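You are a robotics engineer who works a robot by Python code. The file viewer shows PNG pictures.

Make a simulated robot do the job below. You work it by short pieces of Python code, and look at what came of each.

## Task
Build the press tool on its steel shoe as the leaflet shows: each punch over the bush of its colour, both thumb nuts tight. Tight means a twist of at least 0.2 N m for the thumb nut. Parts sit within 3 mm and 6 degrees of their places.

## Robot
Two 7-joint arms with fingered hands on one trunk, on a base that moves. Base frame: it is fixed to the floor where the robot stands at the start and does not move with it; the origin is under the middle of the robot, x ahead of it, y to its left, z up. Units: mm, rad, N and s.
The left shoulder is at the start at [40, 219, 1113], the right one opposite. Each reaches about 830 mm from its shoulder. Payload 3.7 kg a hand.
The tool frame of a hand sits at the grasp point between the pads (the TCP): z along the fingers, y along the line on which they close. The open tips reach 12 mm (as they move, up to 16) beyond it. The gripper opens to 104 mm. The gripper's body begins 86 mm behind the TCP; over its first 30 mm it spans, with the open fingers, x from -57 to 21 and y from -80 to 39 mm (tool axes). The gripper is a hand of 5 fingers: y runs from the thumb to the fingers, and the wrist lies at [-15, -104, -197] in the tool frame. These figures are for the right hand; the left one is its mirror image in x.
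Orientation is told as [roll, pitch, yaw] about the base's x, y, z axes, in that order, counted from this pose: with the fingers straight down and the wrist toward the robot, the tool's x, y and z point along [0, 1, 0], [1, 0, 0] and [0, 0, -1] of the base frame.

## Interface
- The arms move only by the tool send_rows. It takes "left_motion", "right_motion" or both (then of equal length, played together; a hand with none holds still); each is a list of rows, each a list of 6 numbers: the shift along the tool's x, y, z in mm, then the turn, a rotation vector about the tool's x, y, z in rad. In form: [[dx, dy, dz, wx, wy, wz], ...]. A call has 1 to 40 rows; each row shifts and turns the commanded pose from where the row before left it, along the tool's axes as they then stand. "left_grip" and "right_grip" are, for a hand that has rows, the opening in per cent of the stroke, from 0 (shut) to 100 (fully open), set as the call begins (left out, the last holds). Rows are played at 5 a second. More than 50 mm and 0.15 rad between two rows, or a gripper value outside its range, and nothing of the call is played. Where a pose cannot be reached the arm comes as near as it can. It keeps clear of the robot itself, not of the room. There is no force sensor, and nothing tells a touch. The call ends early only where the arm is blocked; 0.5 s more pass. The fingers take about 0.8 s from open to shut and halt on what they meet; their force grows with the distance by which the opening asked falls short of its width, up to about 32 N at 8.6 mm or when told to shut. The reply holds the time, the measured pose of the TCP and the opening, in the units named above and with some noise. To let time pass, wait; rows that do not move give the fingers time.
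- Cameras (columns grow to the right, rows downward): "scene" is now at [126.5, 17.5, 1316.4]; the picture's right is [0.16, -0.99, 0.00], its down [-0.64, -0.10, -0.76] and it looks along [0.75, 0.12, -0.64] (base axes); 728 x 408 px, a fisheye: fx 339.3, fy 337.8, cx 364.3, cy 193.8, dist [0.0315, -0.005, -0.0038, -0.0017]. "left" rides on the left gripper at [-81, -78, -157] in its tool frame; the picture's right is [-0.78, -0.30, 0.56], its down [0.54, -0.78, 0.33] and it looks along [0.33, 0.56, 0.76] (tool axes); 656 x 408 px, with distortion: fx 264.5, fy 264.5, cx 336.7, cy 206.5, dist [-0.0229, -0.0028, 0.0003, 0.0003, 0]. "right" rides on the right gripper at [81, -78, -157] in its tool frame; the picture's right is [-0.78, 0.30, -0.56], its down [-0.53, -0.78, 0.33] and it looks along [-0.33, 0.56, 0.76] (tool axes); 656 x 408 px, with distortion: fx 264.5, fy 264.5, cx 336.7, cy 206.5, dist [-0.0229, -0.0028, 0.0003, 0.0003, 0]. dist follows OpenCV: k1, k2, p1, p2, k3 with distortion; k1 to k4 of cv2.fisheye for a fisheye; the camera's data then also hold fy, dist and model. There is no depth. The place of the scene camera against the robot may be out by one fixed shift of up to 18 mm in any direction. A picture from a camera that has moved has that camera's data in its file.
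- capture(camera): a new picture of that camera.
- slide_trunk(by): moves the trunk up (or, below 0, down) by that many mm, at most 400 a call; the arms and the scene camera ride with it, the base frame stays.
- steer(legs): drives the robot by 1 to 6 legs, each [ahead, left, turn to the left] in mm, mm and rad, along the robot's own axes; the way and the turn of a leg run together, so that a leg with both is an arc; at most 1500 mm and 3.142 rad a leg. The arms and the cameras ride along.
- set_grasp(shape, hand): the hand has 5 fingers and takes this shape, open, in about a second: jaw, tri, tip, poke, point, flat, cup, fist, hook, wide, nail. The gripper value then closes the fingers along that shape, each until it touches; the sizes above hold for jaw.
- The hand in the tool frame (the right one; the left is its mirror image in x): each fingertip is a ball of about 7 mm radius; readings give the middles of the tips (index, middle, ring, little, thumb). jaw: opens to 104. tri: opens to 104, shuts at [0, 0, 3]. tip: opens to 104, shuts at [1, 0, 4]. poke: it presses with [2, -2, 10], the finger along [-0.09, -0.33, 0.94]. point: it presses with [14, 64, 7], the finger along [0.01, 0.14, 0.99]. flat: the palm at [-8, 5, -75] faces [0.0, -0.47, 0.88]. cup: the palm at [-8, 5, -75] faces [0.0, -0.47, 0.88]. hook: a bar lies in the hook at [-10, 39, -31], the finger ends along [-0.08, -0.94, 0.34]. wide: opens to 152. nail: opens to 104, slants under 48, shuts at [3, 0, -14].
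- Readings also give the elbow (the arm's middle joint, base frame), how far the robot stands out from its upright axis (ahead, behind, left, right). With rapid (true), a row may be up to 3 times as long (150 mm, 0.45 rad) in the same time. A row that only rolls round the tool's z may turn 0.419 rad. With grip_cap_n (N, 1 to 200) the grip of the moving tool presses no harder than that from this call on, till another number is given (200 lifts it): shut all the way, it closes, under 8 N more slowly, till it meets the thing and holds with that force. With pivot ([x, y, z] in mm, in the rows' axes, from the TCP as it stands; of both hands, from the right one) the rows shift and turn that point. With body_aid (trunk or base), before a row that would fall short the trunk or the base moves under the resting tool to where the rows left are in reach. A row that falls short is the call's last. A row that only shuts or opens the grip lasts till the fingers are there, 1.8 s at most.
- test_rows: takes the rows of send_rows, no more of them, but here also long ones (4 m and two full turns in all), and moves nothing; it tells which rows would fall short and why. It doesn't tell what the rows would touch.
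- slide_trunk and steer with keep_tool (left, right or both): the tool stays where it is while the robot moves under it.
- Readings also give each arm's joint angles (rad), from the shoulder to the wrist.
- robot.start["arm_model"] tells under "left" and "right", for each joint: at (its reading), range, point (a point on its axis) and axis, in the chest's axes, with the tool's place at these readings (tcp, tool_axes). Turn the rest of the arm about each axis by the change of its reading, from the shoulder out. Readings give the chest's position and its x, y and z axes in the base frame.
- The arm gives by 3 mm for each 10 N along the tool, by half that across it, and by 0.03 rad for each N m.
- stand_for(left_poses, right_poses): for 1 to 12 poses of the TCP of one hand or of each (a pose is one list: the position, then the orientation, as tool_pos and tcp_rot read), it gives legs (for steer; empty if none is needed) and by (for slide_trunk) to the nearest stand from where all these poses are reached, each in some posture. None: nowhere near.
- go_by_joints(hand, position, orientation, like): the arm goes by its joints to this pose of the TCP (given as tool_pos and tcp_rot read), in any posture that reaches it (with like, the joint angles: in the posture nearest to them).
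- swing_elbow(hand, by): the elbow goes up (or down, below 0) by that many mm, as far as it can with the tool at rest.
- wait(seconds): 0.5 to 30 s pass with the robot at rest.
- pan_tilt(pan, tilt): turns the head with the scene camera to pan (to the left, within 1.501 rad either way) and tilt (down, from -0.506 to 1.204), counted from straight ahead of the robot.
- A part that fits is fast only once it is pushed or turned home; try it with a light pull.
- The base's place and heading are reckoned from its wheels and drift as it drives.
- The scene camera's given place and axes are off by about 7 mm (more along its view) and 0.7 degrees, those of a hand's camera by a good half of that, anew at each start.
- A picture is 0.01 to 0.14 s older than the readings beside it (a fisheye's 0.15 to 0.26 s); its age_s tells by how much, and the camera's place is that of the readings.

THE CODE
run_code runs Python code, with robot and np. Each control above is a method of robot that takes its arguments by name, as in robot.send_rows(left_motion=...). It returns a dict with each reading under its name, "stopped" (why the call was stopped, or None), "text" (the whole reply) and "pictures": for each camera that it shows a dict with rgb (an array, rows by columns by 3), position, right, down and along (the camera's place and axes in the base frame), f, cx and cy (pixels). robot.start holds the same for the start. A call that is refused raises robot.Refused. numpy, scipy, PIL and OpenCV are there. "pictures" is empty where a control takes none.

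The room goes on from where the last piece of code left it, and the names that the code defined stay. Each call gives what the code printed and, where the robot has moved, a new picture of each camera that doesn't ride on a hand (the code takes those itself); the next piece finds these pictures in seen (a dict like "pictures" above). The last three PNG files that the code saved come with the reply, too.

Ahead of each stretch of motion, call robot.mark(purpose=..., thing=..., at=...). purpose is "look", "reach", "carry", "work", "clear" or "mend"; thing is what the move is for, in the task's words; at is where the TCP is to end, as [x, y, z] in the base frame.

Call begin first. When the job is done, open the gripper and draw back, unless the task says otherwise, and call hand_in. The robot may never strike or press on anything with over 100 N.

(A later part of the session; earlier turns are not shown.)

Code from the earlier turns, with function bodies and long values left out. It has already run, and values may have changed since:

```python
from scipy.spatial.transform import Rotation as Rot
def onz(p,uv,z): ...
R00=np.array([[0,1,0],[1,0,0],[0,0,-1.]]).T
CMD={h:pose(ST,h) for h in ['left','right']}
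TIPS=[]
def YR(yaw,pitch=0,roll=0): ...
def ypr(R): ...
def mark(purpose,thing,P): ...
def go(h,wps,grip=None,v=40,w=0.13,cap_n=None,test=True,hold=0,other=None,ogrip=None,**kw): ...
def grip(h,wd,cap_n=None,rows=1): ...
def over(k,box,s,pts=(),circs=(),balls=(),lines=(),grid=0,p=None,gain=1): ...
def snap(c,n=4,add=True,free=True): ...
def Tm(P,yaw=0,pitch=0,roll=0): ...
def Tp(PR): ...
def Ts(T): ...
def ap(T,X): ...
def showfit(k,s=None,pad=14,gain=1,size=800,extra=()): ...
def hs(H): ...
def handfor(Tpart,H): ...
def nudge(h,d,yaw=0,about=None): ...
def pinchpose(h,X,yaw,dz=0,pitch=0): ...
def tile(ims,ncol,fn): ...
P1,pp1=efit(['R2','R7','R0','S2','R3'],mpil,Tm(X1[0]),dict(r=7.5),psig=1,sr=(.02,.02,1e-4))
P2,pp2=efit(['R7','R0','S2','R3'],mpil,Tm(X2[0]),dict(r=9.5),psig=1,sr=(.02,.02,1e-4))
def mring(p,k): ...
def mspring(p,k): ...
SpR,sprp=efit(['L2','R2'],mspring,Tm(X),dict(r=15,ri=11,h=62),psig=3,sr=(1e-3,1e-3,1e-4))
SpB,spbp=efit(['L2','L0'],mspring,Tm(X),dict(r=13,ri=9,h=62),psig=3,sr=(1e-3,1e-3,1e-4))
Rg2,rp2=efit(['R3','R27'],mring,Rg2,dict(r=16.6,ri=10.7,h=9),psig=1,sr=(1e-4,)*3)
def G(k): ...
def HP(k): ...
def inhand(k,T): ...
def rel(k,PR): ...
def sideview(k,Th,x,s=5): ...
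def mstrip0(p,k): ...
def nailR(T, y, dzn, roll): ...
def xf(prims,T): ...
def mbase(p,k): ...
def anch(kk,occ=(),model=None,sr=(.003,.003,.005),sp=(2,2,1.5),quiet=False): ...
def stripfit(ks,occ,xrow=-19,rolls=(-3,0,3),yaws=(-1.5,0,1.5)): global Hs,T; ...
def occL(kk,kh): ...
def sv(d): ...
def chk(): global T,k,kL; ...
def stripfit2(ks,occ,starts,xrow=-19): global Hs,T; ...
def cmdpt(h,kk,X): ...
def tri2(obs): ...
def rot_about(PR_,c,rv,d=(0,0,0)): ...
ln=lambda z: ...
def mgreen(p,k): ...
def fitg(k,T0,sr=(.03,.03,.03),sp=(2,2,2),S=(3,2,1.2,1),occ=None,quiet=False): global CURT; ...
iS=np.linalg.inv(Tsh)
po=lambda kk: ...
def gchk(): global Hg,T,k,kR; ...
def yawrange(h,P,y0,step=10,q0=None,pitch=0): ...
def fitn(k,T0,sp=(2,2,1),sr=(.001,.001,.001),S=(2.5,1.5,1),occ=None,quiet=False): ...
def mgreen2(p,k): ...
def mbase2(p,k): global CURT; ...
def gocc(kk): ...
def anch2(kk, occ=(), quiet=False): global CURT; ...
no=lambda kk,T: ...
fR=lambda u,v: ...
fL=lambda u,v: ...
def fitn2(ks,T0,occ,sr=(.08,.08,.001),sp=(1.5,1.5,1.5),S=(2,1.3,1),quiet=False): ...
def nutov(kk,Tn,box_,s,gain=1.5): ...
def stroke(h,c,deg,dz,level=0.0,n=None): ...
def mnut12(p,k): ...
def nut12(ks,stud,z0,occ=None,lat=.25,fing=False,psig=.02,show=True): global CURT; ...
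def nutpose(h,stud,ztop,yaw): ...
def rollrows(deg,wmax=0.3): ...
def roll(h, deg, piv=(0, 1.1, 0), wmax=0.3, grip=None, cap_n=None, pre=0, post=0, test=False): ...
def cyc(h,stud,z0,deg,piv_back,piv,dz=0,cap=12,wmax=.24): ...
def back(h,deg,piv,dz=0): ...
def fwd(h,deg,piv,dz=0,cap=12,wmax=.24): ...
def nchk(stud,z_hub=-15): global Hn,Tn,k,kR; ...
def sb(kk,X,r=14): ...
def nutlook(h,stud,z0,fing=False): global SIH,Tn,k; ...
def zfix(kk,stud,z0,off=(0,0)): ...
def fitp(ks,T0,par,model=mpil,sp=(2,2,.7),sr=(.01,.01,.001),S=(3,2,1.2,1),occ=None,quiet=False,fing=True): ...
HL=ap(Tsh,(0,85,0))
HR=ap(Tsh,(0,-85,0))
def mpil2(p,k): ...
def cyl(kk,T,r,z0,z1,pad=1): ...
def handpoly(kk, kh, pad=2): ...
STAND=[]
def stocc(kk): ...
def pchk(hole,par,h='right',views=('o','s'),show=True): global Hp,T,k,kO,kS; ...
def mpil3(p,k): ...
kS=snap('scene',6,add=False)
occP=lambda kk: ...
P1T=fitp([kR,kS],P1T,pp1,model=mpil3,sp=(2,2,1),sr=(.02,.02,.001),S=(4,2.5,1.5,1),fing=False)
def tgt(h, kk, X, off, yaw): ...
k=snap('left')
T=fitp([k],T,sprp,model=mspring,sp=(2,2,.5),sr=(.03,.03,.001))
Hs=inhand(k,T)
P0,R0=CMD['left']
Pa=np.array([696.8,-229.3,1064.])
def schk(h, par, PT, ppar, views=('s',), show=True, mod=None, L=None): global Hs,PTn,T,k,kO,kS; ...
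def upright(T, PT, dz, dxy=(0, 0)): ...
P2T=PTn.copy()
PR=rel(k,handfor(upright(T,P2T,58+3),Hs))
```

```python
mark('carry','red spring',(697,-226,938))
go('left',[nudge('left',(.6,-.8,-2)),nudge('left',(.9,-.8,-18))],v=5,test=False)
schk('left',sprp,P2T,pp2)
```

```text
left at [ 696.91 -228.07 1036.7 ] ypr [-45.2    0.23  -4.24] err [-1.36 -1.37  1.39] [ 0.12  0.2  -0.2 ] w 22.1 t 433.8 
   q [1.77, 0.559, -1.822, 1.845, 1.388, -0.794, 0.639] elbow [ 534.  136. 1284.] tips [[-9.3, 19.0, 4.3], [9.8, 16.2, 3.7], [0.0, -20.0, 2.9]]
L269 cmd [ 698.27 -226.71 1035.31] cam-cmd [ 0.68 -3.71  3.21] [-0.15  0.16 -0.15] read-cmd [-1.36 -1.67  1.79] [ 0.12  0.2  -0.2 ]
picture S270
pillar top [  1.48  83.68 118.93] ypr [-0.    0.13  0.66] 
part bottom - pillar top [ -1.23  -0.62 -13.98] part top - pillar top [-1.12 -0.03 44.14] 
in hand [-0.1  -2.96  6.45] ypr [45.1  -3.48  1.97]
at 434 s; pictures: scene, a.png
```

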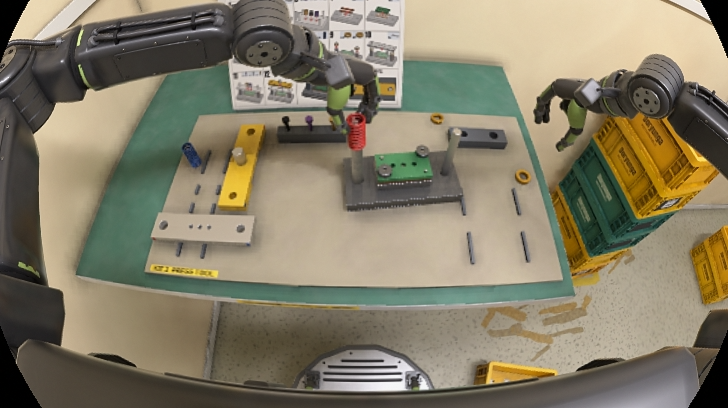

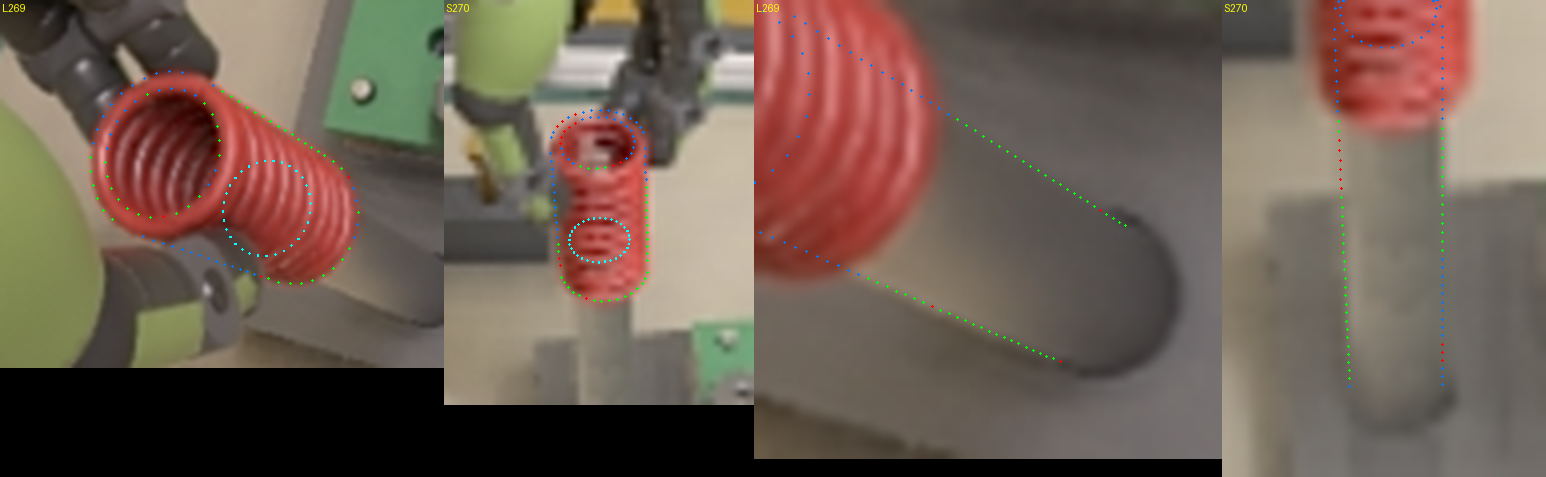

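```python
go('left',[nudge('left',(.3,.4,-50)),nudge('left',(.2,1.2,-102))],v=16,test=False)
k=snap('left'); T=HP(k)@Hs
kS=snap('scene',6,add=False)
tile([over(k,sb(k,T[:3,3],70),5,gain=1.4),over(kS,sb(kS,T[:3,3]+[0,0,10],45),8,gain=1.3,circs=[((*HL[:2],883.45),14.4)])],2,'a.png')
```

```text
left at [ 696.86 -226.33  936.5 ] ypr [-45.2    0.11  -4.41] err [-1.61 -0.82  3.19] [-0.09  0.24 -0.2 ] w 22.0 t 436.4 
   q [1.58, 0.529, -1.92, 1.789, 1.121, -0.653, 0.742] elbow [ 541.  127. 1232.] tips [[-9.3, 19.0, 4.3], [9.8, 16.2, 3.7], [0.0, -20.0, 2.9]]
L271 cmd [ 698.47 -225.51  933.31] cam-cmd [-2.03 -1.08  3.73] [-0.05  0.2  -0.23] read-cmd [-1.61 -1.12  3.59] [-0.09  0.24 -0.2 ]
picture S272
at 436 s; pictures: scene, a.png
```

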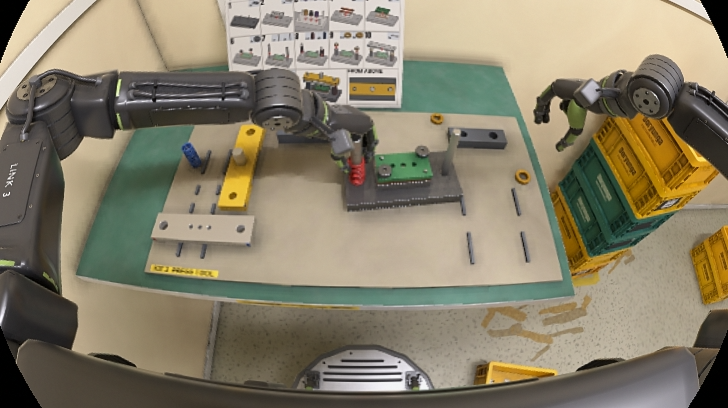

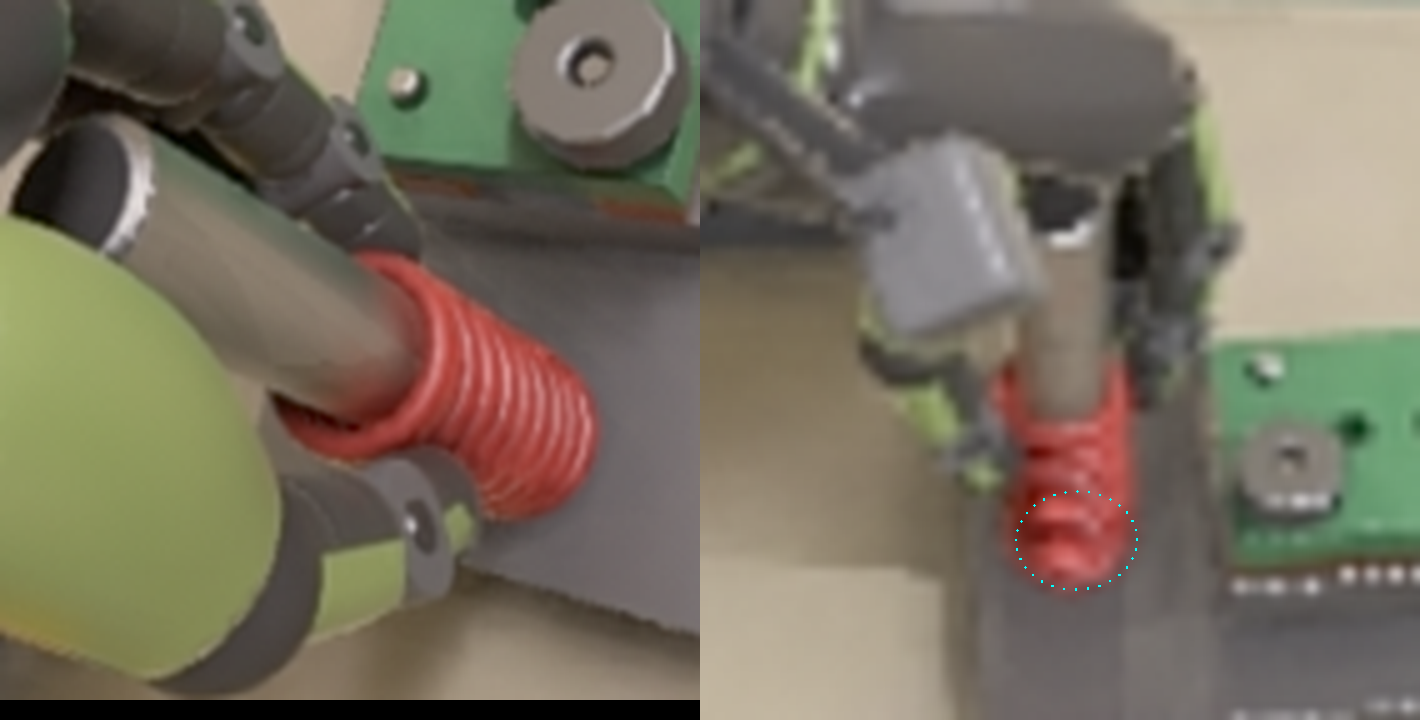

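```python
P0,R0=CMD['left']
mark('clear','red spring',P0+[0,0,90])
go('left',[(P0+[0,0,-1.5],R0)],grip=42,hold=1,test=False)
go('left',[(P0+[0,0,45],R0),(P0+[0,0,88],R0)],v=35,test=False)
Pl,Rl=pinchpose('left',(761.6,133.5,960),-45)
mark('reach','blue spring',Pl)
go('left',[((712,-150,1030),YR(-45)),((750,70,1005),Rl),(Pl,Rl)])
SRT=Tm((*HL[:2],941.6)); STAND.append((SRT,15,0,-58))
kL=snap('left')
SB=fitp([kL],Tm((761.6,133.5,917.3)),spbp,model=mspring,sp=(3,3,.5),sr=(.001,.001,.001),S=(4,2.5,1.5,1)); print(hs(inhand(kL,SB)))
tile([showfit(kL,size=700,gain=1.3,pad=40)],1,'a.png')
```

```text
left at [ 697.21 -225.72  934.5 ] ypr [-45.2    0.23  -4.35] err [-1.26 -0.21  2.69] [ 0.04  0.28 -0.2 ] w 42.0 t 437.9 
   q [1.574, 0.527, -1.922, 1.785, 1.115, -0.651, 0.742] elbow [ 543.  124. 1231.] tips [[-10.1, 27.9, 3.7], [8.9, 27.3, 4.5], [0.3, -29.8, 3.8]]
left at [ 696.36 -224.08 1024.4 ] ypr [-45.2    0.17  -4.35] err [-2.11  1.43  3.09] [-0.    0.24 -0.2 ] w 42.0 t 439.0 
   q [1.751, 0.565, -1.85, 1.85, 1.351, -0.764, 0.653] elbow [ 533.  139. 1280.] tips [[-10.1, 27.9, 3.7], [8.9, 27.3, 4.5], [0.3, -29.8, 3.8]]
left at [762.86 134.85 962.  ] ypr [-45.15   0.11  -0.  ] err [0.98 0.64 2.  ] [ 0.08  0.08 -0.15] w 42.0 t 441.7 
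   q [1.536, 1.117, -1.77, 1.335, 2.066, -0.833, -0.796] elbow [ 413.  262. 1226.] tips [[-10.1, 27.9, 3.7], [8.9, 27.3, 4.5], [0.4, -29.1, 2.9]]
L273 cmd [761.88 134.21 960.  ] cam-cmd [ 1.97 -1.39  3.78] [-0.13  0.11 -0.12] read-cmd [0.98 0.34 2.4 ] [ 0.08  0.08 -0.15]
fit ['L273'] [760.63 133.35 916.87] ypr [-0.   -0.01  0.01] {'r': 12.56, 'ri': 9.57, 'h': 57.92} sd [0.23 0.08 0.41] [0.05 0.06 0.06] n [91] rms 0.25
[ -0.98  -1.85 -44.79] ypr [45.08 -0.06  0.02]
at 442 s; pictures: scene, a.png
```

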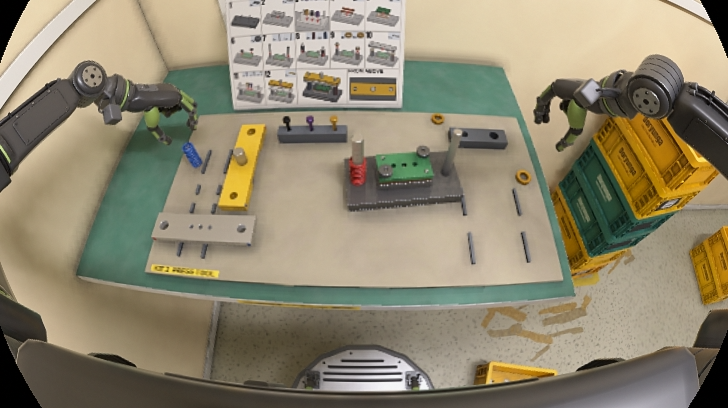

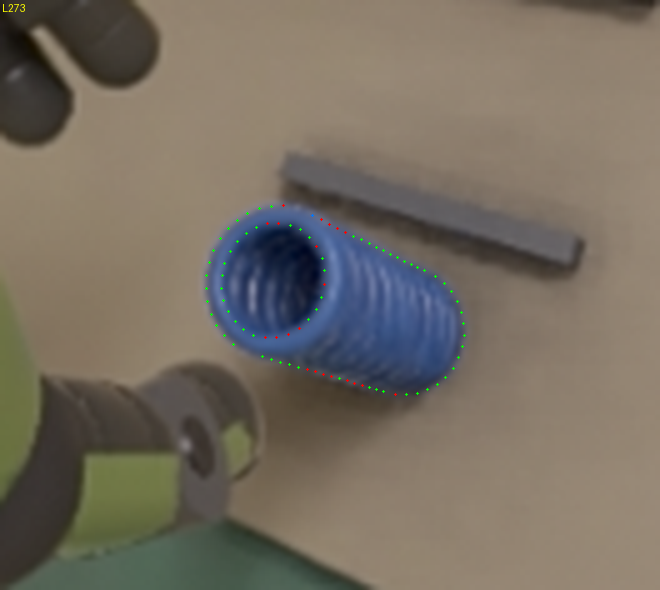

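```python
Pg,Rg=tgt('left',kL,SB[:3,3],(.8,-.4,6),-45)
mark('reach','blue spring',Pg)
go('left',[(Pg+[0,0,20],Rg),(Pg,Rg)],v=20)
k=snap('left'); T=fitp([k],SB,spbp,model=mspring,sp=(2,2,.3),sr=(.001,.001,.001)); Hs=inhand(k,T); print(hs(Hs))
e=(Tp(((0,0,0),R00))@Hs)[:3,3]
if abs(e[0]-.8)<2.5 and abs(e[1]+.5)<2:
    grip('left',0,cap_n=6)
    k=snap('left'); T=fitp([k],T,spbp,model=mspring,sp=(2,2,.5),sr=(.03,.03,.001)); Hs=inhand(k,T); print(hs(Hs))
tile([showfit(k,size=700,gain=1.3,pad=35)],1,'a.png')
```

```text
left at [760.76 134.72 911.7 ] ypr [-45.15   0.17   0.  ] err [1.2  0.28 2.49] [ 0.12  0.12 -0.15] w 42.0 t 442.9 
   q [1.405, 1.086, -1.747, 1.288, 2.094, -0.745, -0.873] elbow [ 422.  255. 1206.] tips [[-10.1, 27.9, 3.7], [8.9, 27.3, 4.5], [0.4, -29.1, 2.9]]
L274 cmd [759.56 134.44 909.21] cam-cmd [ 1.8  -1.2   2.41] [ 0.11  0.15 -0.08] read-cmd [ 1.2  -0.02  2.89] [ 0.12  0.12 -0.15]
fit ['L274'] [760.15 133.52 916.55] ypr [-0.   -0.02  0.01] {'r': 12.56, 'ri': 9.57, 'h': 57.92} sd [0.19 0.06 0.25] [0.05 0.06 0.06] n [88] rms 0.25
[ 0.27 -0.59  5.87] ypr [45.06 -0.09 -0.06]
left at [760.71 134.31 911.7 ] ypr [-45.03   0.17   0.  ] err [ 1.15 -0.13  2.49] [ 0.12  0.12 -0.03] w 18.9 t 444.7 
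   q [1.407, 1.087, -1.749, 1.29, 2.093, -0.744, -0.869] elbow [ 422.  255. 1206.] tips [[-8.6, 17.1, 4.5], [9.1, 16.2, 4.0], [0.1, -17.7, 3.0]]
L275 cmd [759.56 134.44 909.21] cam-cmd [ 0.35 -2.04  3.1 ] [ 0.04  0.25 -0.08] read-cmd [ 1.15 -0.43  2.89] [ 0.12  0.12 -0.03]
fit ['L275'] [760.93 131.75 916.77] ypr [0.01 0.65 1.79] {'r': 12.57, 'ri': 9.58, 'h': 57.92} sd [0.36 0.13 0.44] [0.2  0.25 0.06] n [56] rms 0.22
[ 2.11 -0.79  5.93] ypr [45.04  0.55  1.74]
at 446 s; pictures: scene, a.png
```

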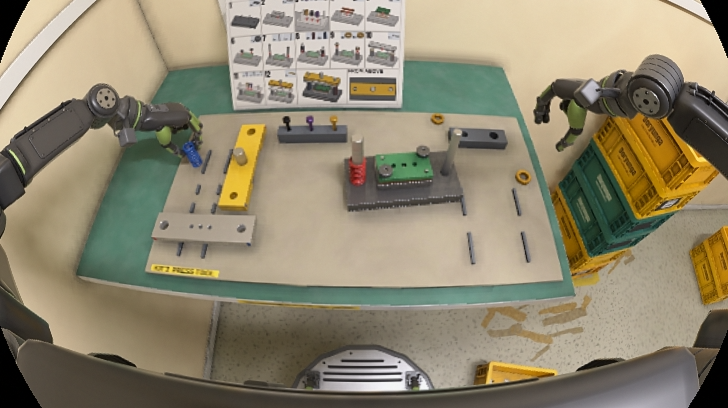

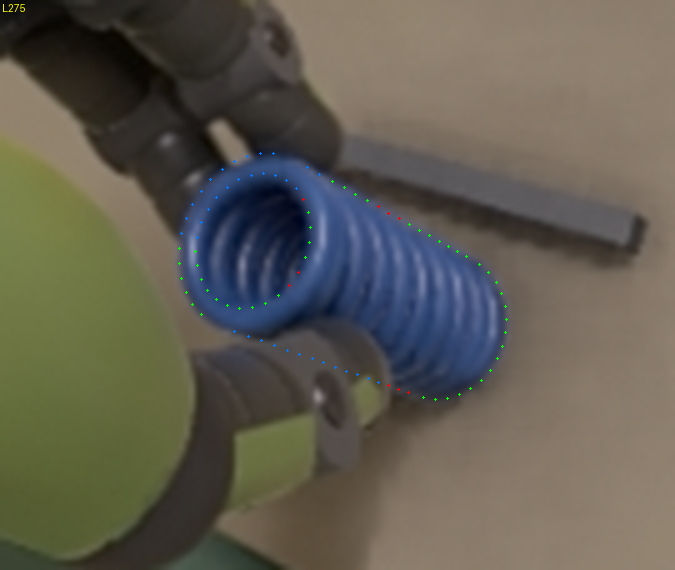

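```python
P0,R0=CMD['left']
Pa=np.array([713.6,-396.5,1063.]); Ra=YR(-55)
mark('carry','blue spring',Pa)
go('left',[(P0+[0,0,30],R0),(P0+[0,-30,100],R0),((745,-80,1075),YR(-48)),((730,-260,1088),YR(-52)),(Pa,Ra)],v=40)
schk('left',spbp,P1T,pp1,views=('o','s'))
```

```text
left at [ 711.59 -397.29 1066.5 ] ypr [-55.    -0.06   0.17] err [-2.01 -0.79  3.5 ] [ 0.05 -0.17 -0.  ] w 16.7 t 450.3 
   q [1.833, 0.024, -1.824, 1.395, 1.576, -0.787, 0.494] elbow [ 567.  -27. 1315.] tips [[-8.5, 16.8, 3.9], [9.1, 16.2, 4.0], [0.1, -17.7, 3.0]]
L276 cmd [ 713.6 -396.5 1063. ] cam-cmd [-2.2  -2.57  3.58] [ 0.06 -0.1  -0.02] read-cmd [-2.01 -1.09  3.9 ] [ 0.05 -0.17 -0.  ]
R277 cmd [ 700. -565. 1025.] cam-cmd [-3.66 -0.54  3.46] [ 0.18  0.2  -0.26] read-cmd [-3.  -0.4  3. ] [ 0.2   0.16 -0.2 ]
picture S278
pillar top [  0.09 -86.47 119.05] ypr [-5.72  0.05 -0.09] 
part bottom - pillar top [ 0.06  1.3  10.58] part top - pillar top [ 0.06 -0.04 68.49] 
in hand [ 1.52 -0.64  5.95] ypr [45.04 -0.02  1.17]
at 450 s; pictures: scene, a.png
```

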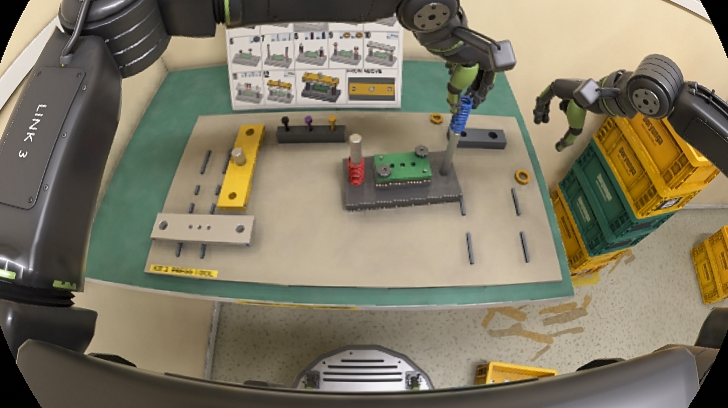

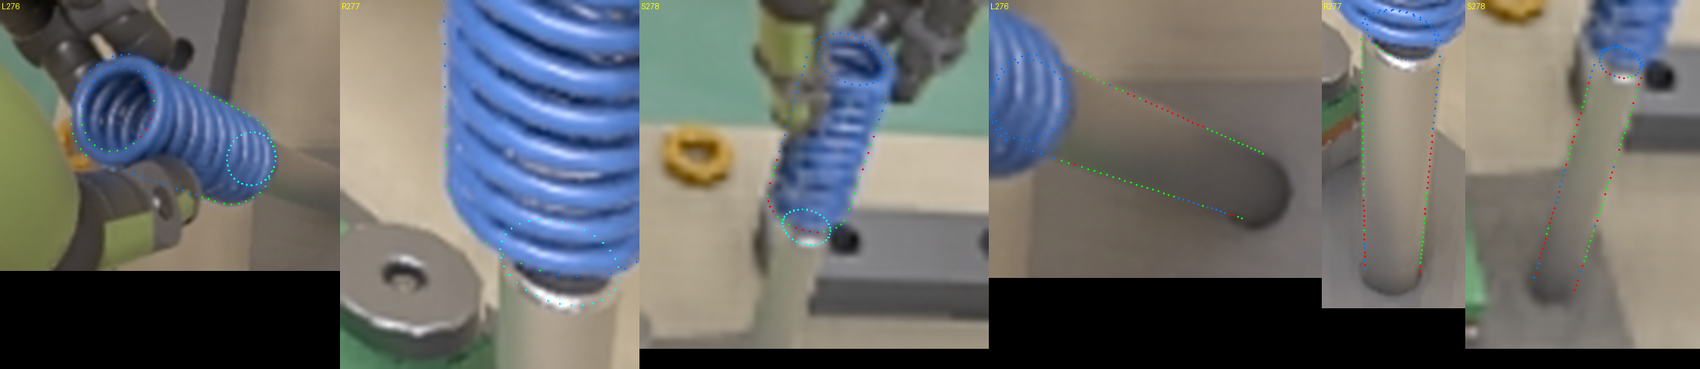

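```python
P1T=PTn.copy(); STAND[1]=(P1T,9,0,-119)
mark('carry','blue spring',(713.6,-397.5,933))
go('left',[nudge('left',(0,-1.0,-6)),nudge('left',(0,-1.0,-26))],v=6,test=False)
schk('left',spbp,P1T,pp1,views=('o',))
```

```text
left at [ 711.17 -399.39 1039.9 ] ypr [-55.    -0.06   0.17] err [-2.43 -1.89  2.9 ] [ 0.05 -0.17 -0.  ] w 16.7 t 452.6 
   q [1.787, 0.017, -1.852, 1.398, 1.518, -0.752, 0.525] elbow [ 571.  -29. 1302.] tips [[-8.5, 16.8, 3.9], [9.1, 16.2, 4.0], [0.1, -17.7, 3.0]]
L279 cmd [ 713.6 -397.5 1037. ] cam-cmd [-2.72 -3.06  3.63] [-0.12 -0.15  0.03] read-cmd [-2.43 -2.19  3.3 ] [ 0.05 -0.17 -0.  ]
R280 cmd [ 700. -565. 1025.] cam-cmd [-4.44 -1.    1.26] [ 0.12  0.25 -0.26] read-cmd [-2.84 -0.79  2.9 ] [ 0.2   0.16 -0.2 ]
pillar top [  0.38 -87.57 119.05] ypr [-5.72  0.41  0.36] 
part bottom - pillar top [ -0.37   1.82 -15.66] part top - pillar top [-0.07  0.33 42.25] 
in hand [ 2.  -0.4  5.3] ypr [45.04  0.35  1.36]
at 453 s; pictures: scene, a.png
```

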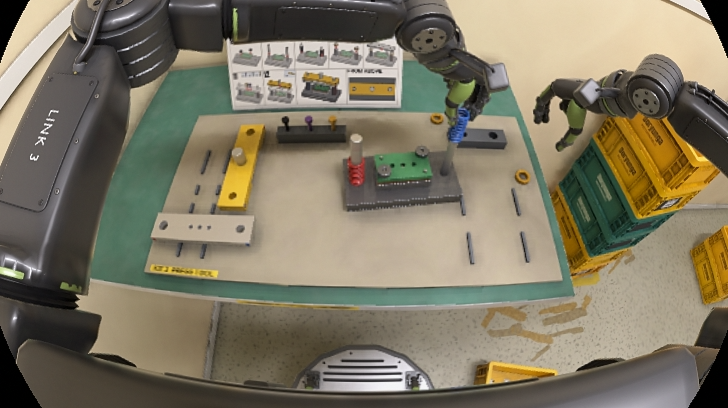

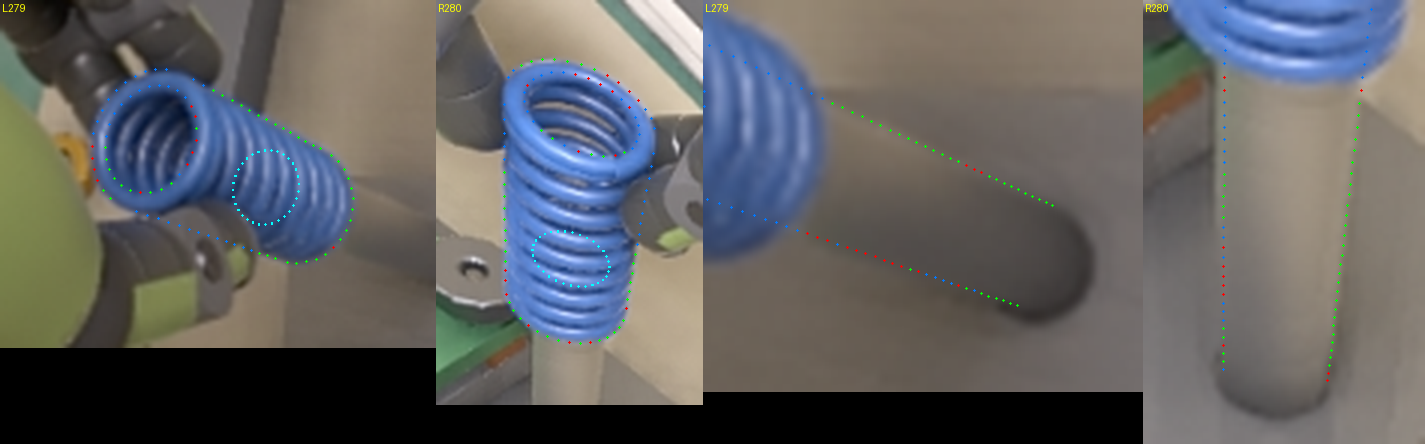

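```python
go('left',[nudge('left',(0,.2,-50)),nudge('left',(0,.6,-102.5))],v=16,test=False)
k=snap('left'); T=HP(k)@Hs; kO=snap('right'); anch2(kO,[cyl(kO,T,16,1,-59)]+stocc(kO)+handpoly(kO,k),quiet=True)
tile([over(k,sb(k,T[:3,3],70),5,gain=1.4),over(kO,sb(kO,T[:3,3]+[0,0,0],55),6,gain=1.,circs=[((*HR[:2],883.45),12.6)])],2,'a.png')
```

```text
left at [ 711.82 -398.04  937.1 ] ypr [-55.    -0.06   0.17] err [-1.78 -1.14  2.6 ] [ 0.05 -0.17 -0.  ] w 16.7 t 454.7 
   q [1.606, -0.021, -1.962, 1.337, 1.314, -0.618, 0.616] elbow [ 576.  -41. 1239.] tips [[-8.5, 16.8, 3.9], [8.8, 14.7, 4.3], [0.1, -17.7, 3.0]]
L281 cmd [ 713.6 -396.9  934.5] cam-cmd [-2.18 -1.4   3.83] [-0.05 -0.16  0.05] read-cmd [-1.78 -1.44  3.  ] [ 0.05 -0.17 -0.  ]
R282 cmd [ 700. -565. 1025.] cam-cmd [-4.5  -0.89  1.27] [ 0.11  0.25 -0.27] read-cmd [-2.98 -0.62  2.9 ] [ 0.2   0.16 -0.2 ]
at 455 s; pictures: scene, a.png
```

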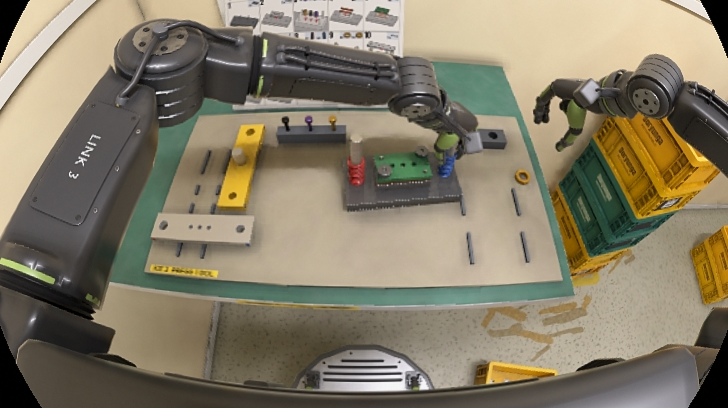

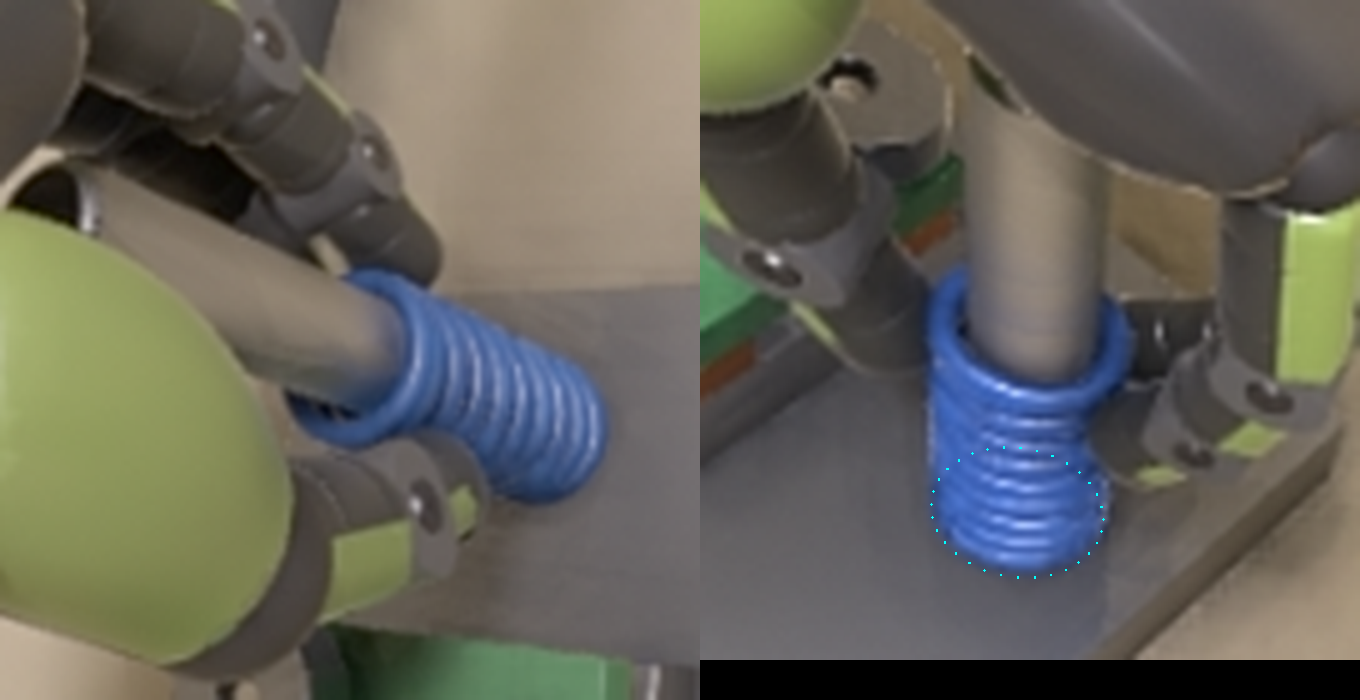

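```python
P0,R0=CMD['left']
mark('clear','blue spring',(730,-30,1000))
go('left',[(P0+[0,0,-1.5],R0)],grip=38,hold=1,test=False)
go('left',[(P0+[0,0,45],R0),(P0+[0,0,92],R0)],v=35,test=False)
SBT=Tm((*HR[:2],941.4)); STAND.append((SBT,13.2,0,-58))
Pr,Rr=pinchpose('right',(718.1,-578,905),20)
mark('reach','large brass ring',Pr)
LP=(np.array([730,-30,1000.]),YR(-45))
go('right',[((712,-574,970),YR(18)),(Pr,Rr)],grip=48,other=[((722,-330,1040),YR(-53)),((735,-170,1040),YR(-48)),LP],ogrip=70)
kR=snap('right')
RL=fitp([kR],Tm((718.1,-578,868.3)),rp2,model=mring,sp=(3,3,.5),sr=(.001,.001,.001),S=(4,2.5,1.5,1)); print(hs(inhand(kR,RL)))
tile([showfit(kR,size=700,gain=1.1,pad=40)],1,'a.png')
```

```text
left at [ 712.83 -397.69  934.8 ] ypr [-55.    -0.06   0.17] err [-0.77 -0.79  1.8 ] [ 0.05 -0.17 -0.  ] w 32.5 t 455.5 
   q [1.602, -0.021, -1.963, 1.333, 1.314, -0.616, 0.614] elbow [ 575.  -42. 1241.] tips [[-9.1, 26.0, 4.8], [8.6, 25.8, 3.9], [0.0, -25.1, 2.1]]
left at [ 709.78 -398.29 1029.1 ] ypr [-55.    -0.17   0.17] err [-3.82 -1.39  2.6 ] [-0.04 -0.24 -0.  ] w 37.4 t 456.5 
   q [1.758, 0.019, -1.847, 1.398, 1.48, -0.75, 0.536] elbow [ 570.  -28. 1290.] tips [[-9.1, 26.0, 4.8], [8.7, 26.1, 4.4], [-0.2, -27.0, 2.8]]
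right at [ 718.7  -580.17  906.5 ] ypr [19.71  0.11  0.11] err [-0.21 -0.55  3.8 ] [ 0.07  0.15 -0.29] w 46.9 t 459.3 
   q [1.637, 1.218, -2.082, 1.742, 1.278, -0.501, 0.36] elbow [ 383. -746. 1233.] tips [[8.5, 30.8, 4.1], [-8.7, 30.8, 3.9], [-0.6, -32.0, 3.0]]
left at [ 729.24  -30.07 1002.3 ] ypr [-45.15  -0.11  -0.17] err [-0.76 -0.07  2.3 ] [-0.2   0.04 -0.15] w 69.8 t 459.3 
   q [1.772, 0.995, -1.946, 1.794, 1.651, -0.696, -0.026] elbow [ 444.  239. 1266.] tips [[-8.3, 41.9, 3.5], [7.2, 41.8, 4.8], [0.5, -43.6, 2.6]]
R283 cmd [ 718.9  -579.62  902.7 ] cam-cmd [-2.15 -0.23  2.96] [ 0.18  0.1  -0.4 ] read-cmd [-0.51 -0.35  2.  ] [ 0.07  0.15 -0.29]
fit ['R283'] [ 717.22 -577.69  868.49] ypr [-0. -0.  0.] {'r': 16.56, 'ri': 10.66, 'h': 9.0} sd [0.22 0.13 0.42] [0.06 0.06 0.06] n [72] rms 0.23
[ -0.2    2.25 -35.55] ypr [-19.81  -0.07  -0.06]
at 459 s; pictures: scene, a.png
```

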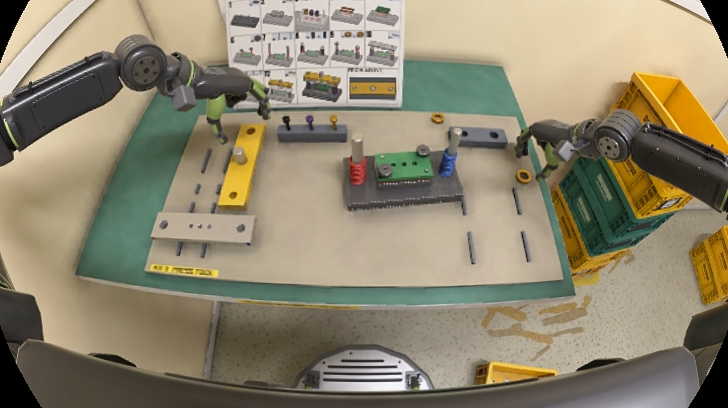

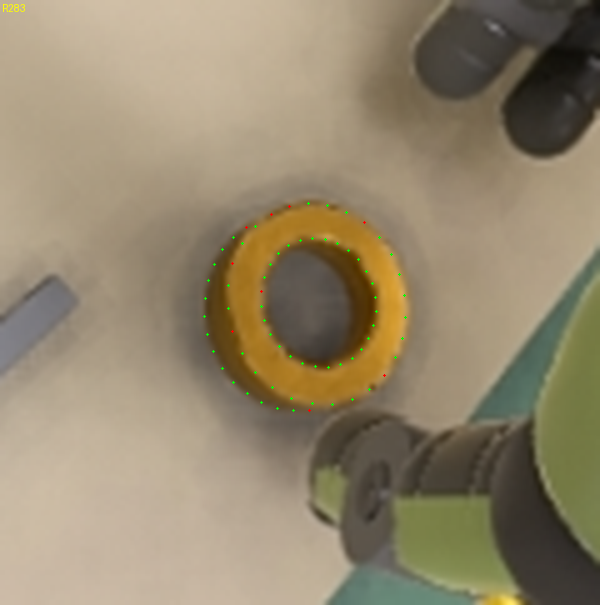

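```python
Pg,Rg=tgt('right',kR,RL[:3,3],(.6,1.8,0),20); Rg=YR(20,0)
print(Pg)
mark('reach','large brass ring',Pg)
go('right',[(Pg+[0,0,10],Rg),(Pg,Rg)],v=12)
k=snap('right'); T=fitp([k],RL,rp2,model=mring,sp=(2,2,.5),sr=(.001,.001,.001)); Hs=inhand(k,T); print(hs(Hs))
tile([showfit(k,size=700,gain=1.1,pad=40)],1,'a.png')
```

```text
[ 717.96 -579.43  867.15]
right at [ 715.95 -580.03  870.5 ] ypr [20.11  0.11  0.06] err [-2.01 -0.61  3.35] [0.01 0.13 0.11] w 46.9 t 460.3 
   q [1.543, 1.178, -2.086, 1.689, 1.215, -0.414, 0.4] elbow [ 398. -740. 1219.] tips [[8.5, 30.8, 4.1], [-8.7, 30.8, 3.9], [-0.6, -32.0, 3.0]]
R284 cmd [ 717.96 -579.43  867.15] cam-cmd [-1.92  1.41  2.46] [0.16 0.2  0.16] read-cmd [-2.31 -0.41  1.55] [0.01 0.13 0.11]
fit ['R284'] [ 717.27 -577.9   868.62] ypr [-0.   -0.01 -0.  ] {'r': 16.56, 'ri': 10.66, 'h': 9.0} sd [0.25 0.12 0.39] [0.06 0.06 0.06] n [72] rms 0.27
[0.9  1.06 0.39] ypr [-20.07  -0.09  -0.04]
at 460 s; pictures: scene, a.png
```

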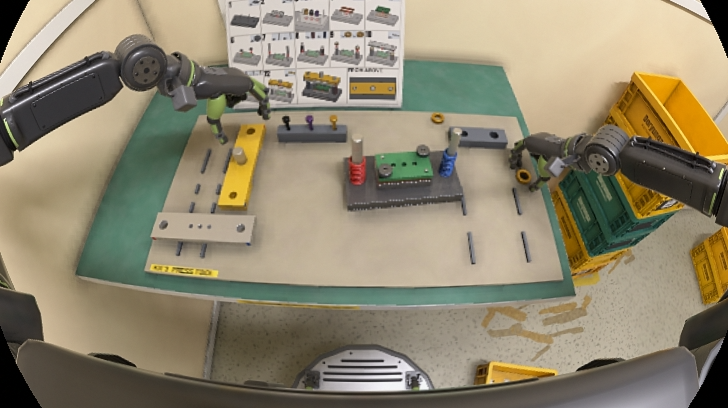

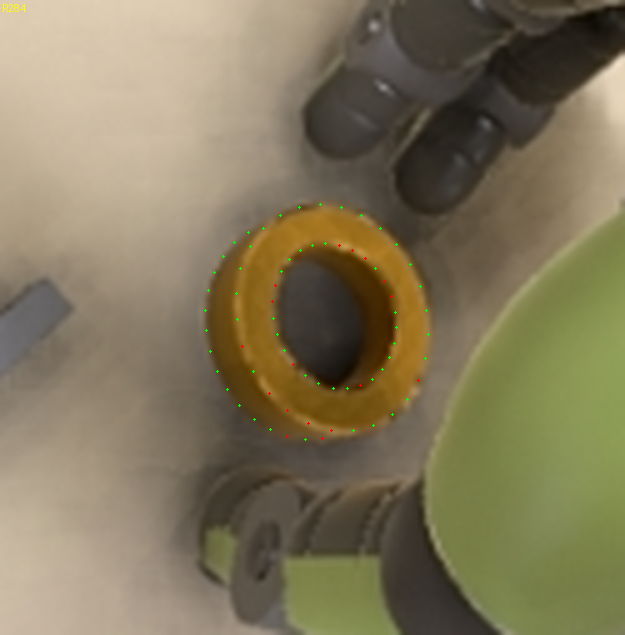

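```python
go('right',[nudge('right',(0,0,-.6))],grip=0,cap_n=7,hold=5,test=False)
mark('carry','large brass ring',(697,-231,1020))
go('right',[nudge('right',(0,0,24))],v=8,test=False)
k=snap('right'); T=fitp([k],HP(k)@Hs,rp2,model=mring,sp=(2,2,1.5),sr=(.05,.05,.001),S=(4,2.5,1.5,1)); Hs=inhand(k,T); print(hs(Hs))
tile([showfit(k,size=700,gain=1.1,pad=40)],1,'a.png')
```

```text
right at [ 715.98 -580.48  870.2 ] ypr [19.94  0.23  0.11] err [-1.98 -1.05  3.65] [ 0.03  0.25 -0.06] w 26.7 t 462.4 
   q [1.543, 1.178, -2.086, 1.688, 1.215, -0.412, 0.398] elbow [ 395. -740. 1219.] tips [[9.6, 20.1, 3.9], [-9.8, 21.3, 3.5], [-0.4, -22.0, 2.4]]
right at [ 716.3  -579.96  895.1 ] ypr [20.23  0.23  0.17] err [-1.66 -0.53  4.55] [0.08 0.27 0.23] w 26.0 t 463.7 
   q [1.609, 1.204, -2.093, 1.724, 1.262, -0.464, 0.365] elbow [ 389. -745. 1232.] tips [[8.7, 19.9, 5.0], [-8.9, 20.0, 3.6], [-0.4, -22.0, 2.4]]
R285 cmd [ 717.96 -579.43  890.55] cam-cmd [-2.79 -0.82  3.3 ] [0.01 0.25 0.07] read-cmd [-1.96 -0.33  2.75] [0.08 0.27 0.23]
fit ['R285'] [ 717.26 -579.1   892.51] ypr [0.06 2.39 2.38] {'r': 16.56, 'ri': 10.67, 'h': 9.0} sd [0.5  0.23 0.82] [1.01 1.03 0.06] n [51] rms 0.25
[0.76 0.4  0.31] ypr [-20.02   2.25   2.35]
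at 464 s; pictures: scene, a.png
```

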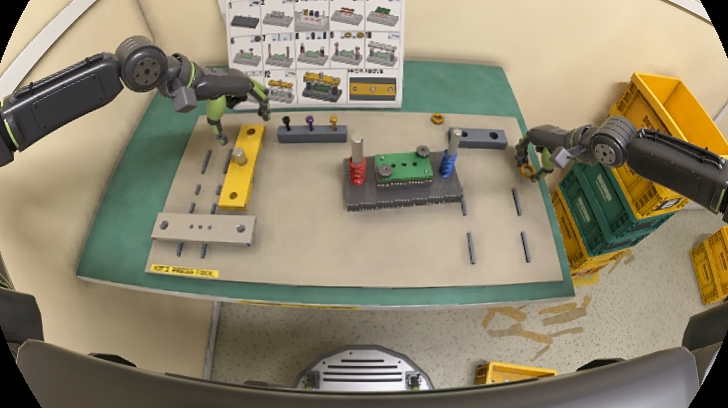

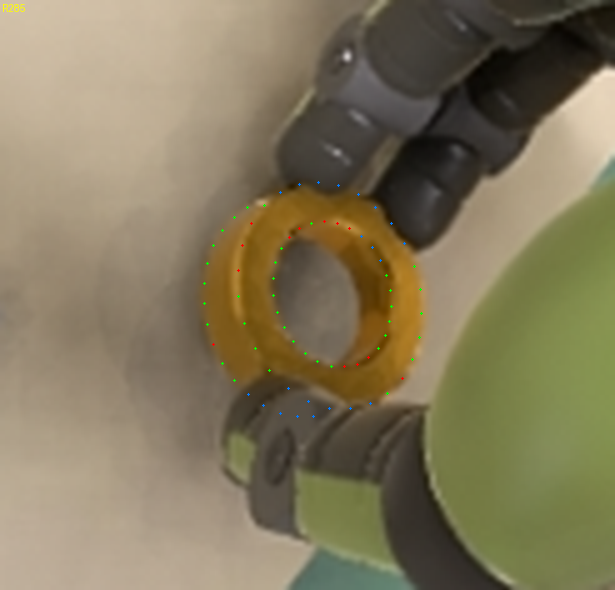

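```python
P2T=Tm((696.1,-230.1,1002.4),0,.3,.5); STAND[0]=(P2T,11,0,-119)
P0,R0=CMD['right']; Pa=np.array([698.3,-230.8,1020.])
mark('carry','large brass ring',Pa)
go('right',[(P0+[0,8,70],R0),((712,-480,1035),R0),((703,-370,1048),R0),((699,-270,1036),R0),(Pa,R0)],v=35)
schk('right',rp2,P2T,pp2,views=('o','s'),mod=mring)
```

```text
right at [ 698.91 -229.53 1026.6 ] ypr [20.11  0.23  0.  ] err [0.61 1.27 6.6 ] [-0.08  0.22  0.11] w 0.2 t 467.6 
   q [1.791, 0.407, -1.859, 1.909, 1.049, -1.091, 1.347] elbow [ 551. -561. 1296.] tips [[8.9, 3.1, 4.1], [-8.0, 4.6, 3.5], [-0.7, -3.0, 1.7]]
R286 cmd [ 698.3 -230.8 1020. ] cam-cmd [0.15 0.15 4.17] [-0.06  0.22  0.03] read-cmd [0.31 1.47 4.8 ] [-0.08  0.22  0.11]
L287 cmd [ 730.  -30. 1000.] cam-cmd [-1.07  1.05  3.72] [-0.34  0.04 -0.03] read-cmd [-0.74  1.03  2.6 ] [-0.28 -0.04 -0.15]
picture S288
pillar top [  0.48  83.32 118.93] ypr [-5.71  0.71  1.72] 
part bottom - pillar top [ 3.18  1.48 14.67] part top - pillar top [ 3.49  1.02 23.66] 
in hand [0.86 0.85 0.34] ypr [-20.     1.48   2.87]
at 468 s; pictures: scene, a.png
```

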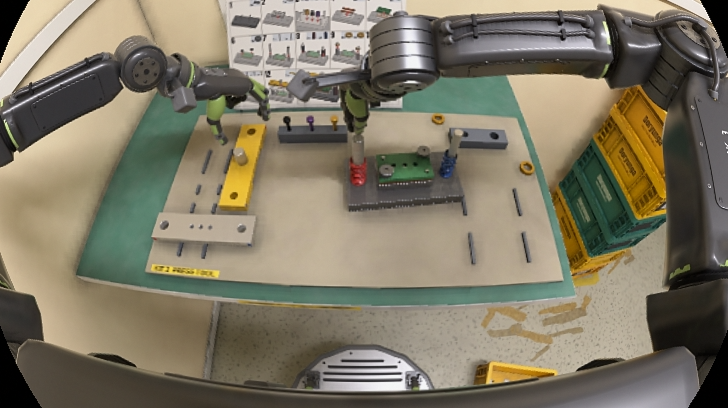

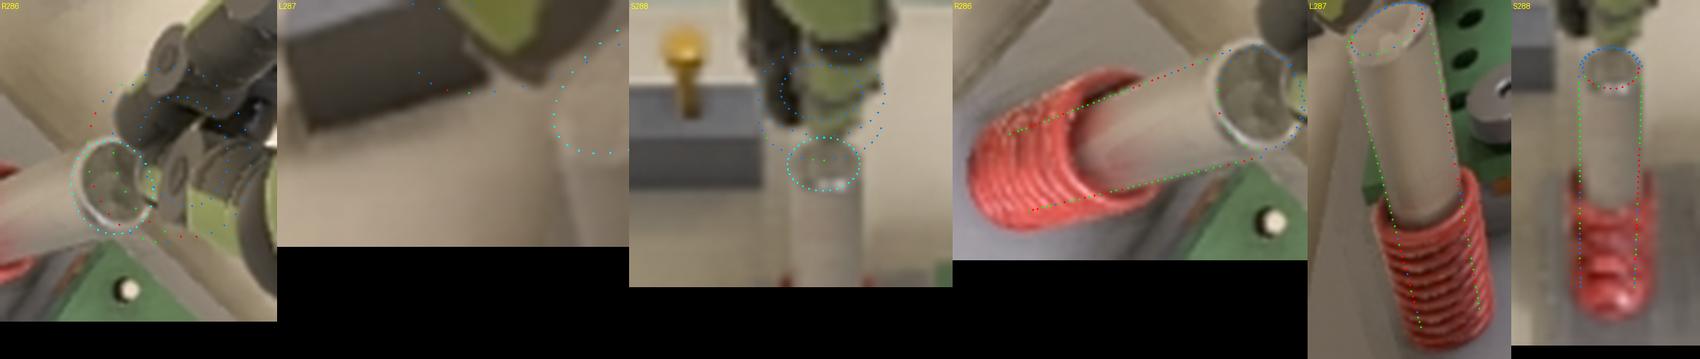

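```python
import collections
print(collections.Counter((h,s) for h,s,w,t in TIPS))
for sh in ('nail','tip','tri','jaw'):
    for h in ('left','right'):
        D=collections.defaultdict(list)
        for h_,s,w,t in TIPS:
            if s==sh and h_==h: D[int(round(w/6)*6)].append(t[[0,1,4]].ravel())
        for w in sorted(D):
            if w<=60: print(sh,h,w,len(D[w]),np.mean(D[w],0).round(1))
X=np.array(onz(G(kS),[(527,167.5)],868.3)).ravel(); print(X)
RL=fitp([kS],Tm(X),rp2,model=mring,sp=(5,5,.3),sr=(.001,.001,.001),S=(4,2.5,1.5,1),fing=False)
tile([showfit(kS,size=600,gain=1.1,pad=30)],1,'a.png')
```

```text
Counter({('right', 'tri'): 87, ('left', 'tri'): 79, ('left', 'nail'): 20, ('right', 'tip'): 19, ('left', 'tip'): 18, ('right', 'nail'): 14, ('left', 'jaw'): 1, ('right', 'jaw'): 1})
nail left 6 11 [ -4.3   8.5 -12.4   8.   -2.3 -58.2  -2.8 -14.7 -14.6]
nail left 18 1 [ -3.1  13.7 -13.5   9.2  -4.3 -47.5  -2.5 -15.6 -14.9]
nail left 24 7 [ -1.6  19.6 -13.3   8.6  -4.4 -47.4  -1.8 -21.2 -14.8]
nail right 0 2 [  5.2   2.6 -14.4  -9.   -3.5 -54.9   3.4  -6.7 -16.1]
nail right 6 9 [  3.4   9.9 -12.9  -8.6  -2.6 -59.4   2.6 -14.4 -14.2]
nail right 24 2 [  2.5  19.4 -13.7  -8.7  -4.9 -47.1   2.  -19.7 -15.6]
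tip left 6 8 [ -0.5  10.8   4.    8.7  -4.  -54.5  -0.5 -12.9   3.1]
tip left 12 1 [ -0.3  13.2   4.1   7.5  -3.6 -52.9  -0.2 -11.2   2.9]
tip left 24 6 [  0.   21.    4.    8.8  -3.4 -47.2   0.4 -21.7   3.3]
tip left 30 2 [ -0.3  18.5   3.4   8.6  -3.6 -49.2   0.3 -17.6   1.7]
tip right 6 8 [  1.2  11.3   4.4  -7.7  -3.1 -56.4  -0.1 -12.5   3.2]
tip right 24 9 [ -0.   19.8   3.6  -8.7  -3.9 -47.3   0.  -20.9   2.9]
tri left 12 3 [-11.3  14.7   4.6   8.1  14.7   3.1   1.  -15.7   3. ]
tri left 18 32 [ -9.   15.1   4.2   8.9  15.6   3.5  -0.4 -17.1   2.9]
tri left 24 5 [ -9.3  19.    4.3   9.8  16.2   3.7   0.  -20.7   2.9]
tri left 30 1 [ -9.1  26.    4.8   8.6  25.8   3.9   0.  -25.1   2.1]
tri left 36 15 [ -9.1  25.6   4.1   8.7  25.5   3.7  -0.2 -26.5   3.2]
tri left 42 6 [ -9.8  27.5   4.    8.9  27.2   4.4   0.4 -28.8   3.3]
tri left 48 9 [ -8.5  32.2   4.5   8.3  32.9   3.9  -0.2 -32.8   2.8]
tri left 54 1 [ -8.7  32.6   4.7   9.3  34.3   3.5  -0.4 -34.    3.1]
tri right 0 2 [ 9.3  6.1  3.6 -8.2  5.6  3.9 -6.4 -0.4 -0.2]
tri right 6 7 [  9.2   9.6   3.7  -9.2   9.4   3.4   0.8 -11.2   3.5]
tri right 12 14 [  8.8  11.5   3.5  -9.   12.    3.2  -0.3 -13.6   2.6]
tri right 18 14 [  9.   14.8   4.1  -9.   14.3   3.8  -0.1 -17.    2.7]
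tri right 24 6 [  8.6  19.8   3.9  -9.1  19.9   4.    0.1 -21.2   3.2]
tri right 30 6 [  8.6  22.    4.   -8.9  22.2   3.8   0.  -22.9   2.4]
tri right 36 18 [  8.5  25.1   4.   -8.7  25.3   3.9  -0.  -26.6   2.8]
tri right 42 6 [  8.8  31.6   3.5  -8.4  31.7   4.4   0.1 -33.9   3. ]
tri right 48 6 [  8.7  31.    3.6  -8.5  31.1   4.1  -0.1 -33.9   2.9]
[ 741.81 -592.91  868.3 ]
fit ['S288'] [ 744.95 -594.6   868.3 ] ypr [ 0. -0. -0.] {'r': 16.56, 'ri': 10.67, 'h': 9.0} sd [0.32 0.29 0.3 ] [0.06 0.06 0.06] n [69] rms 0.19
at 468 s; pictures: a.png
```

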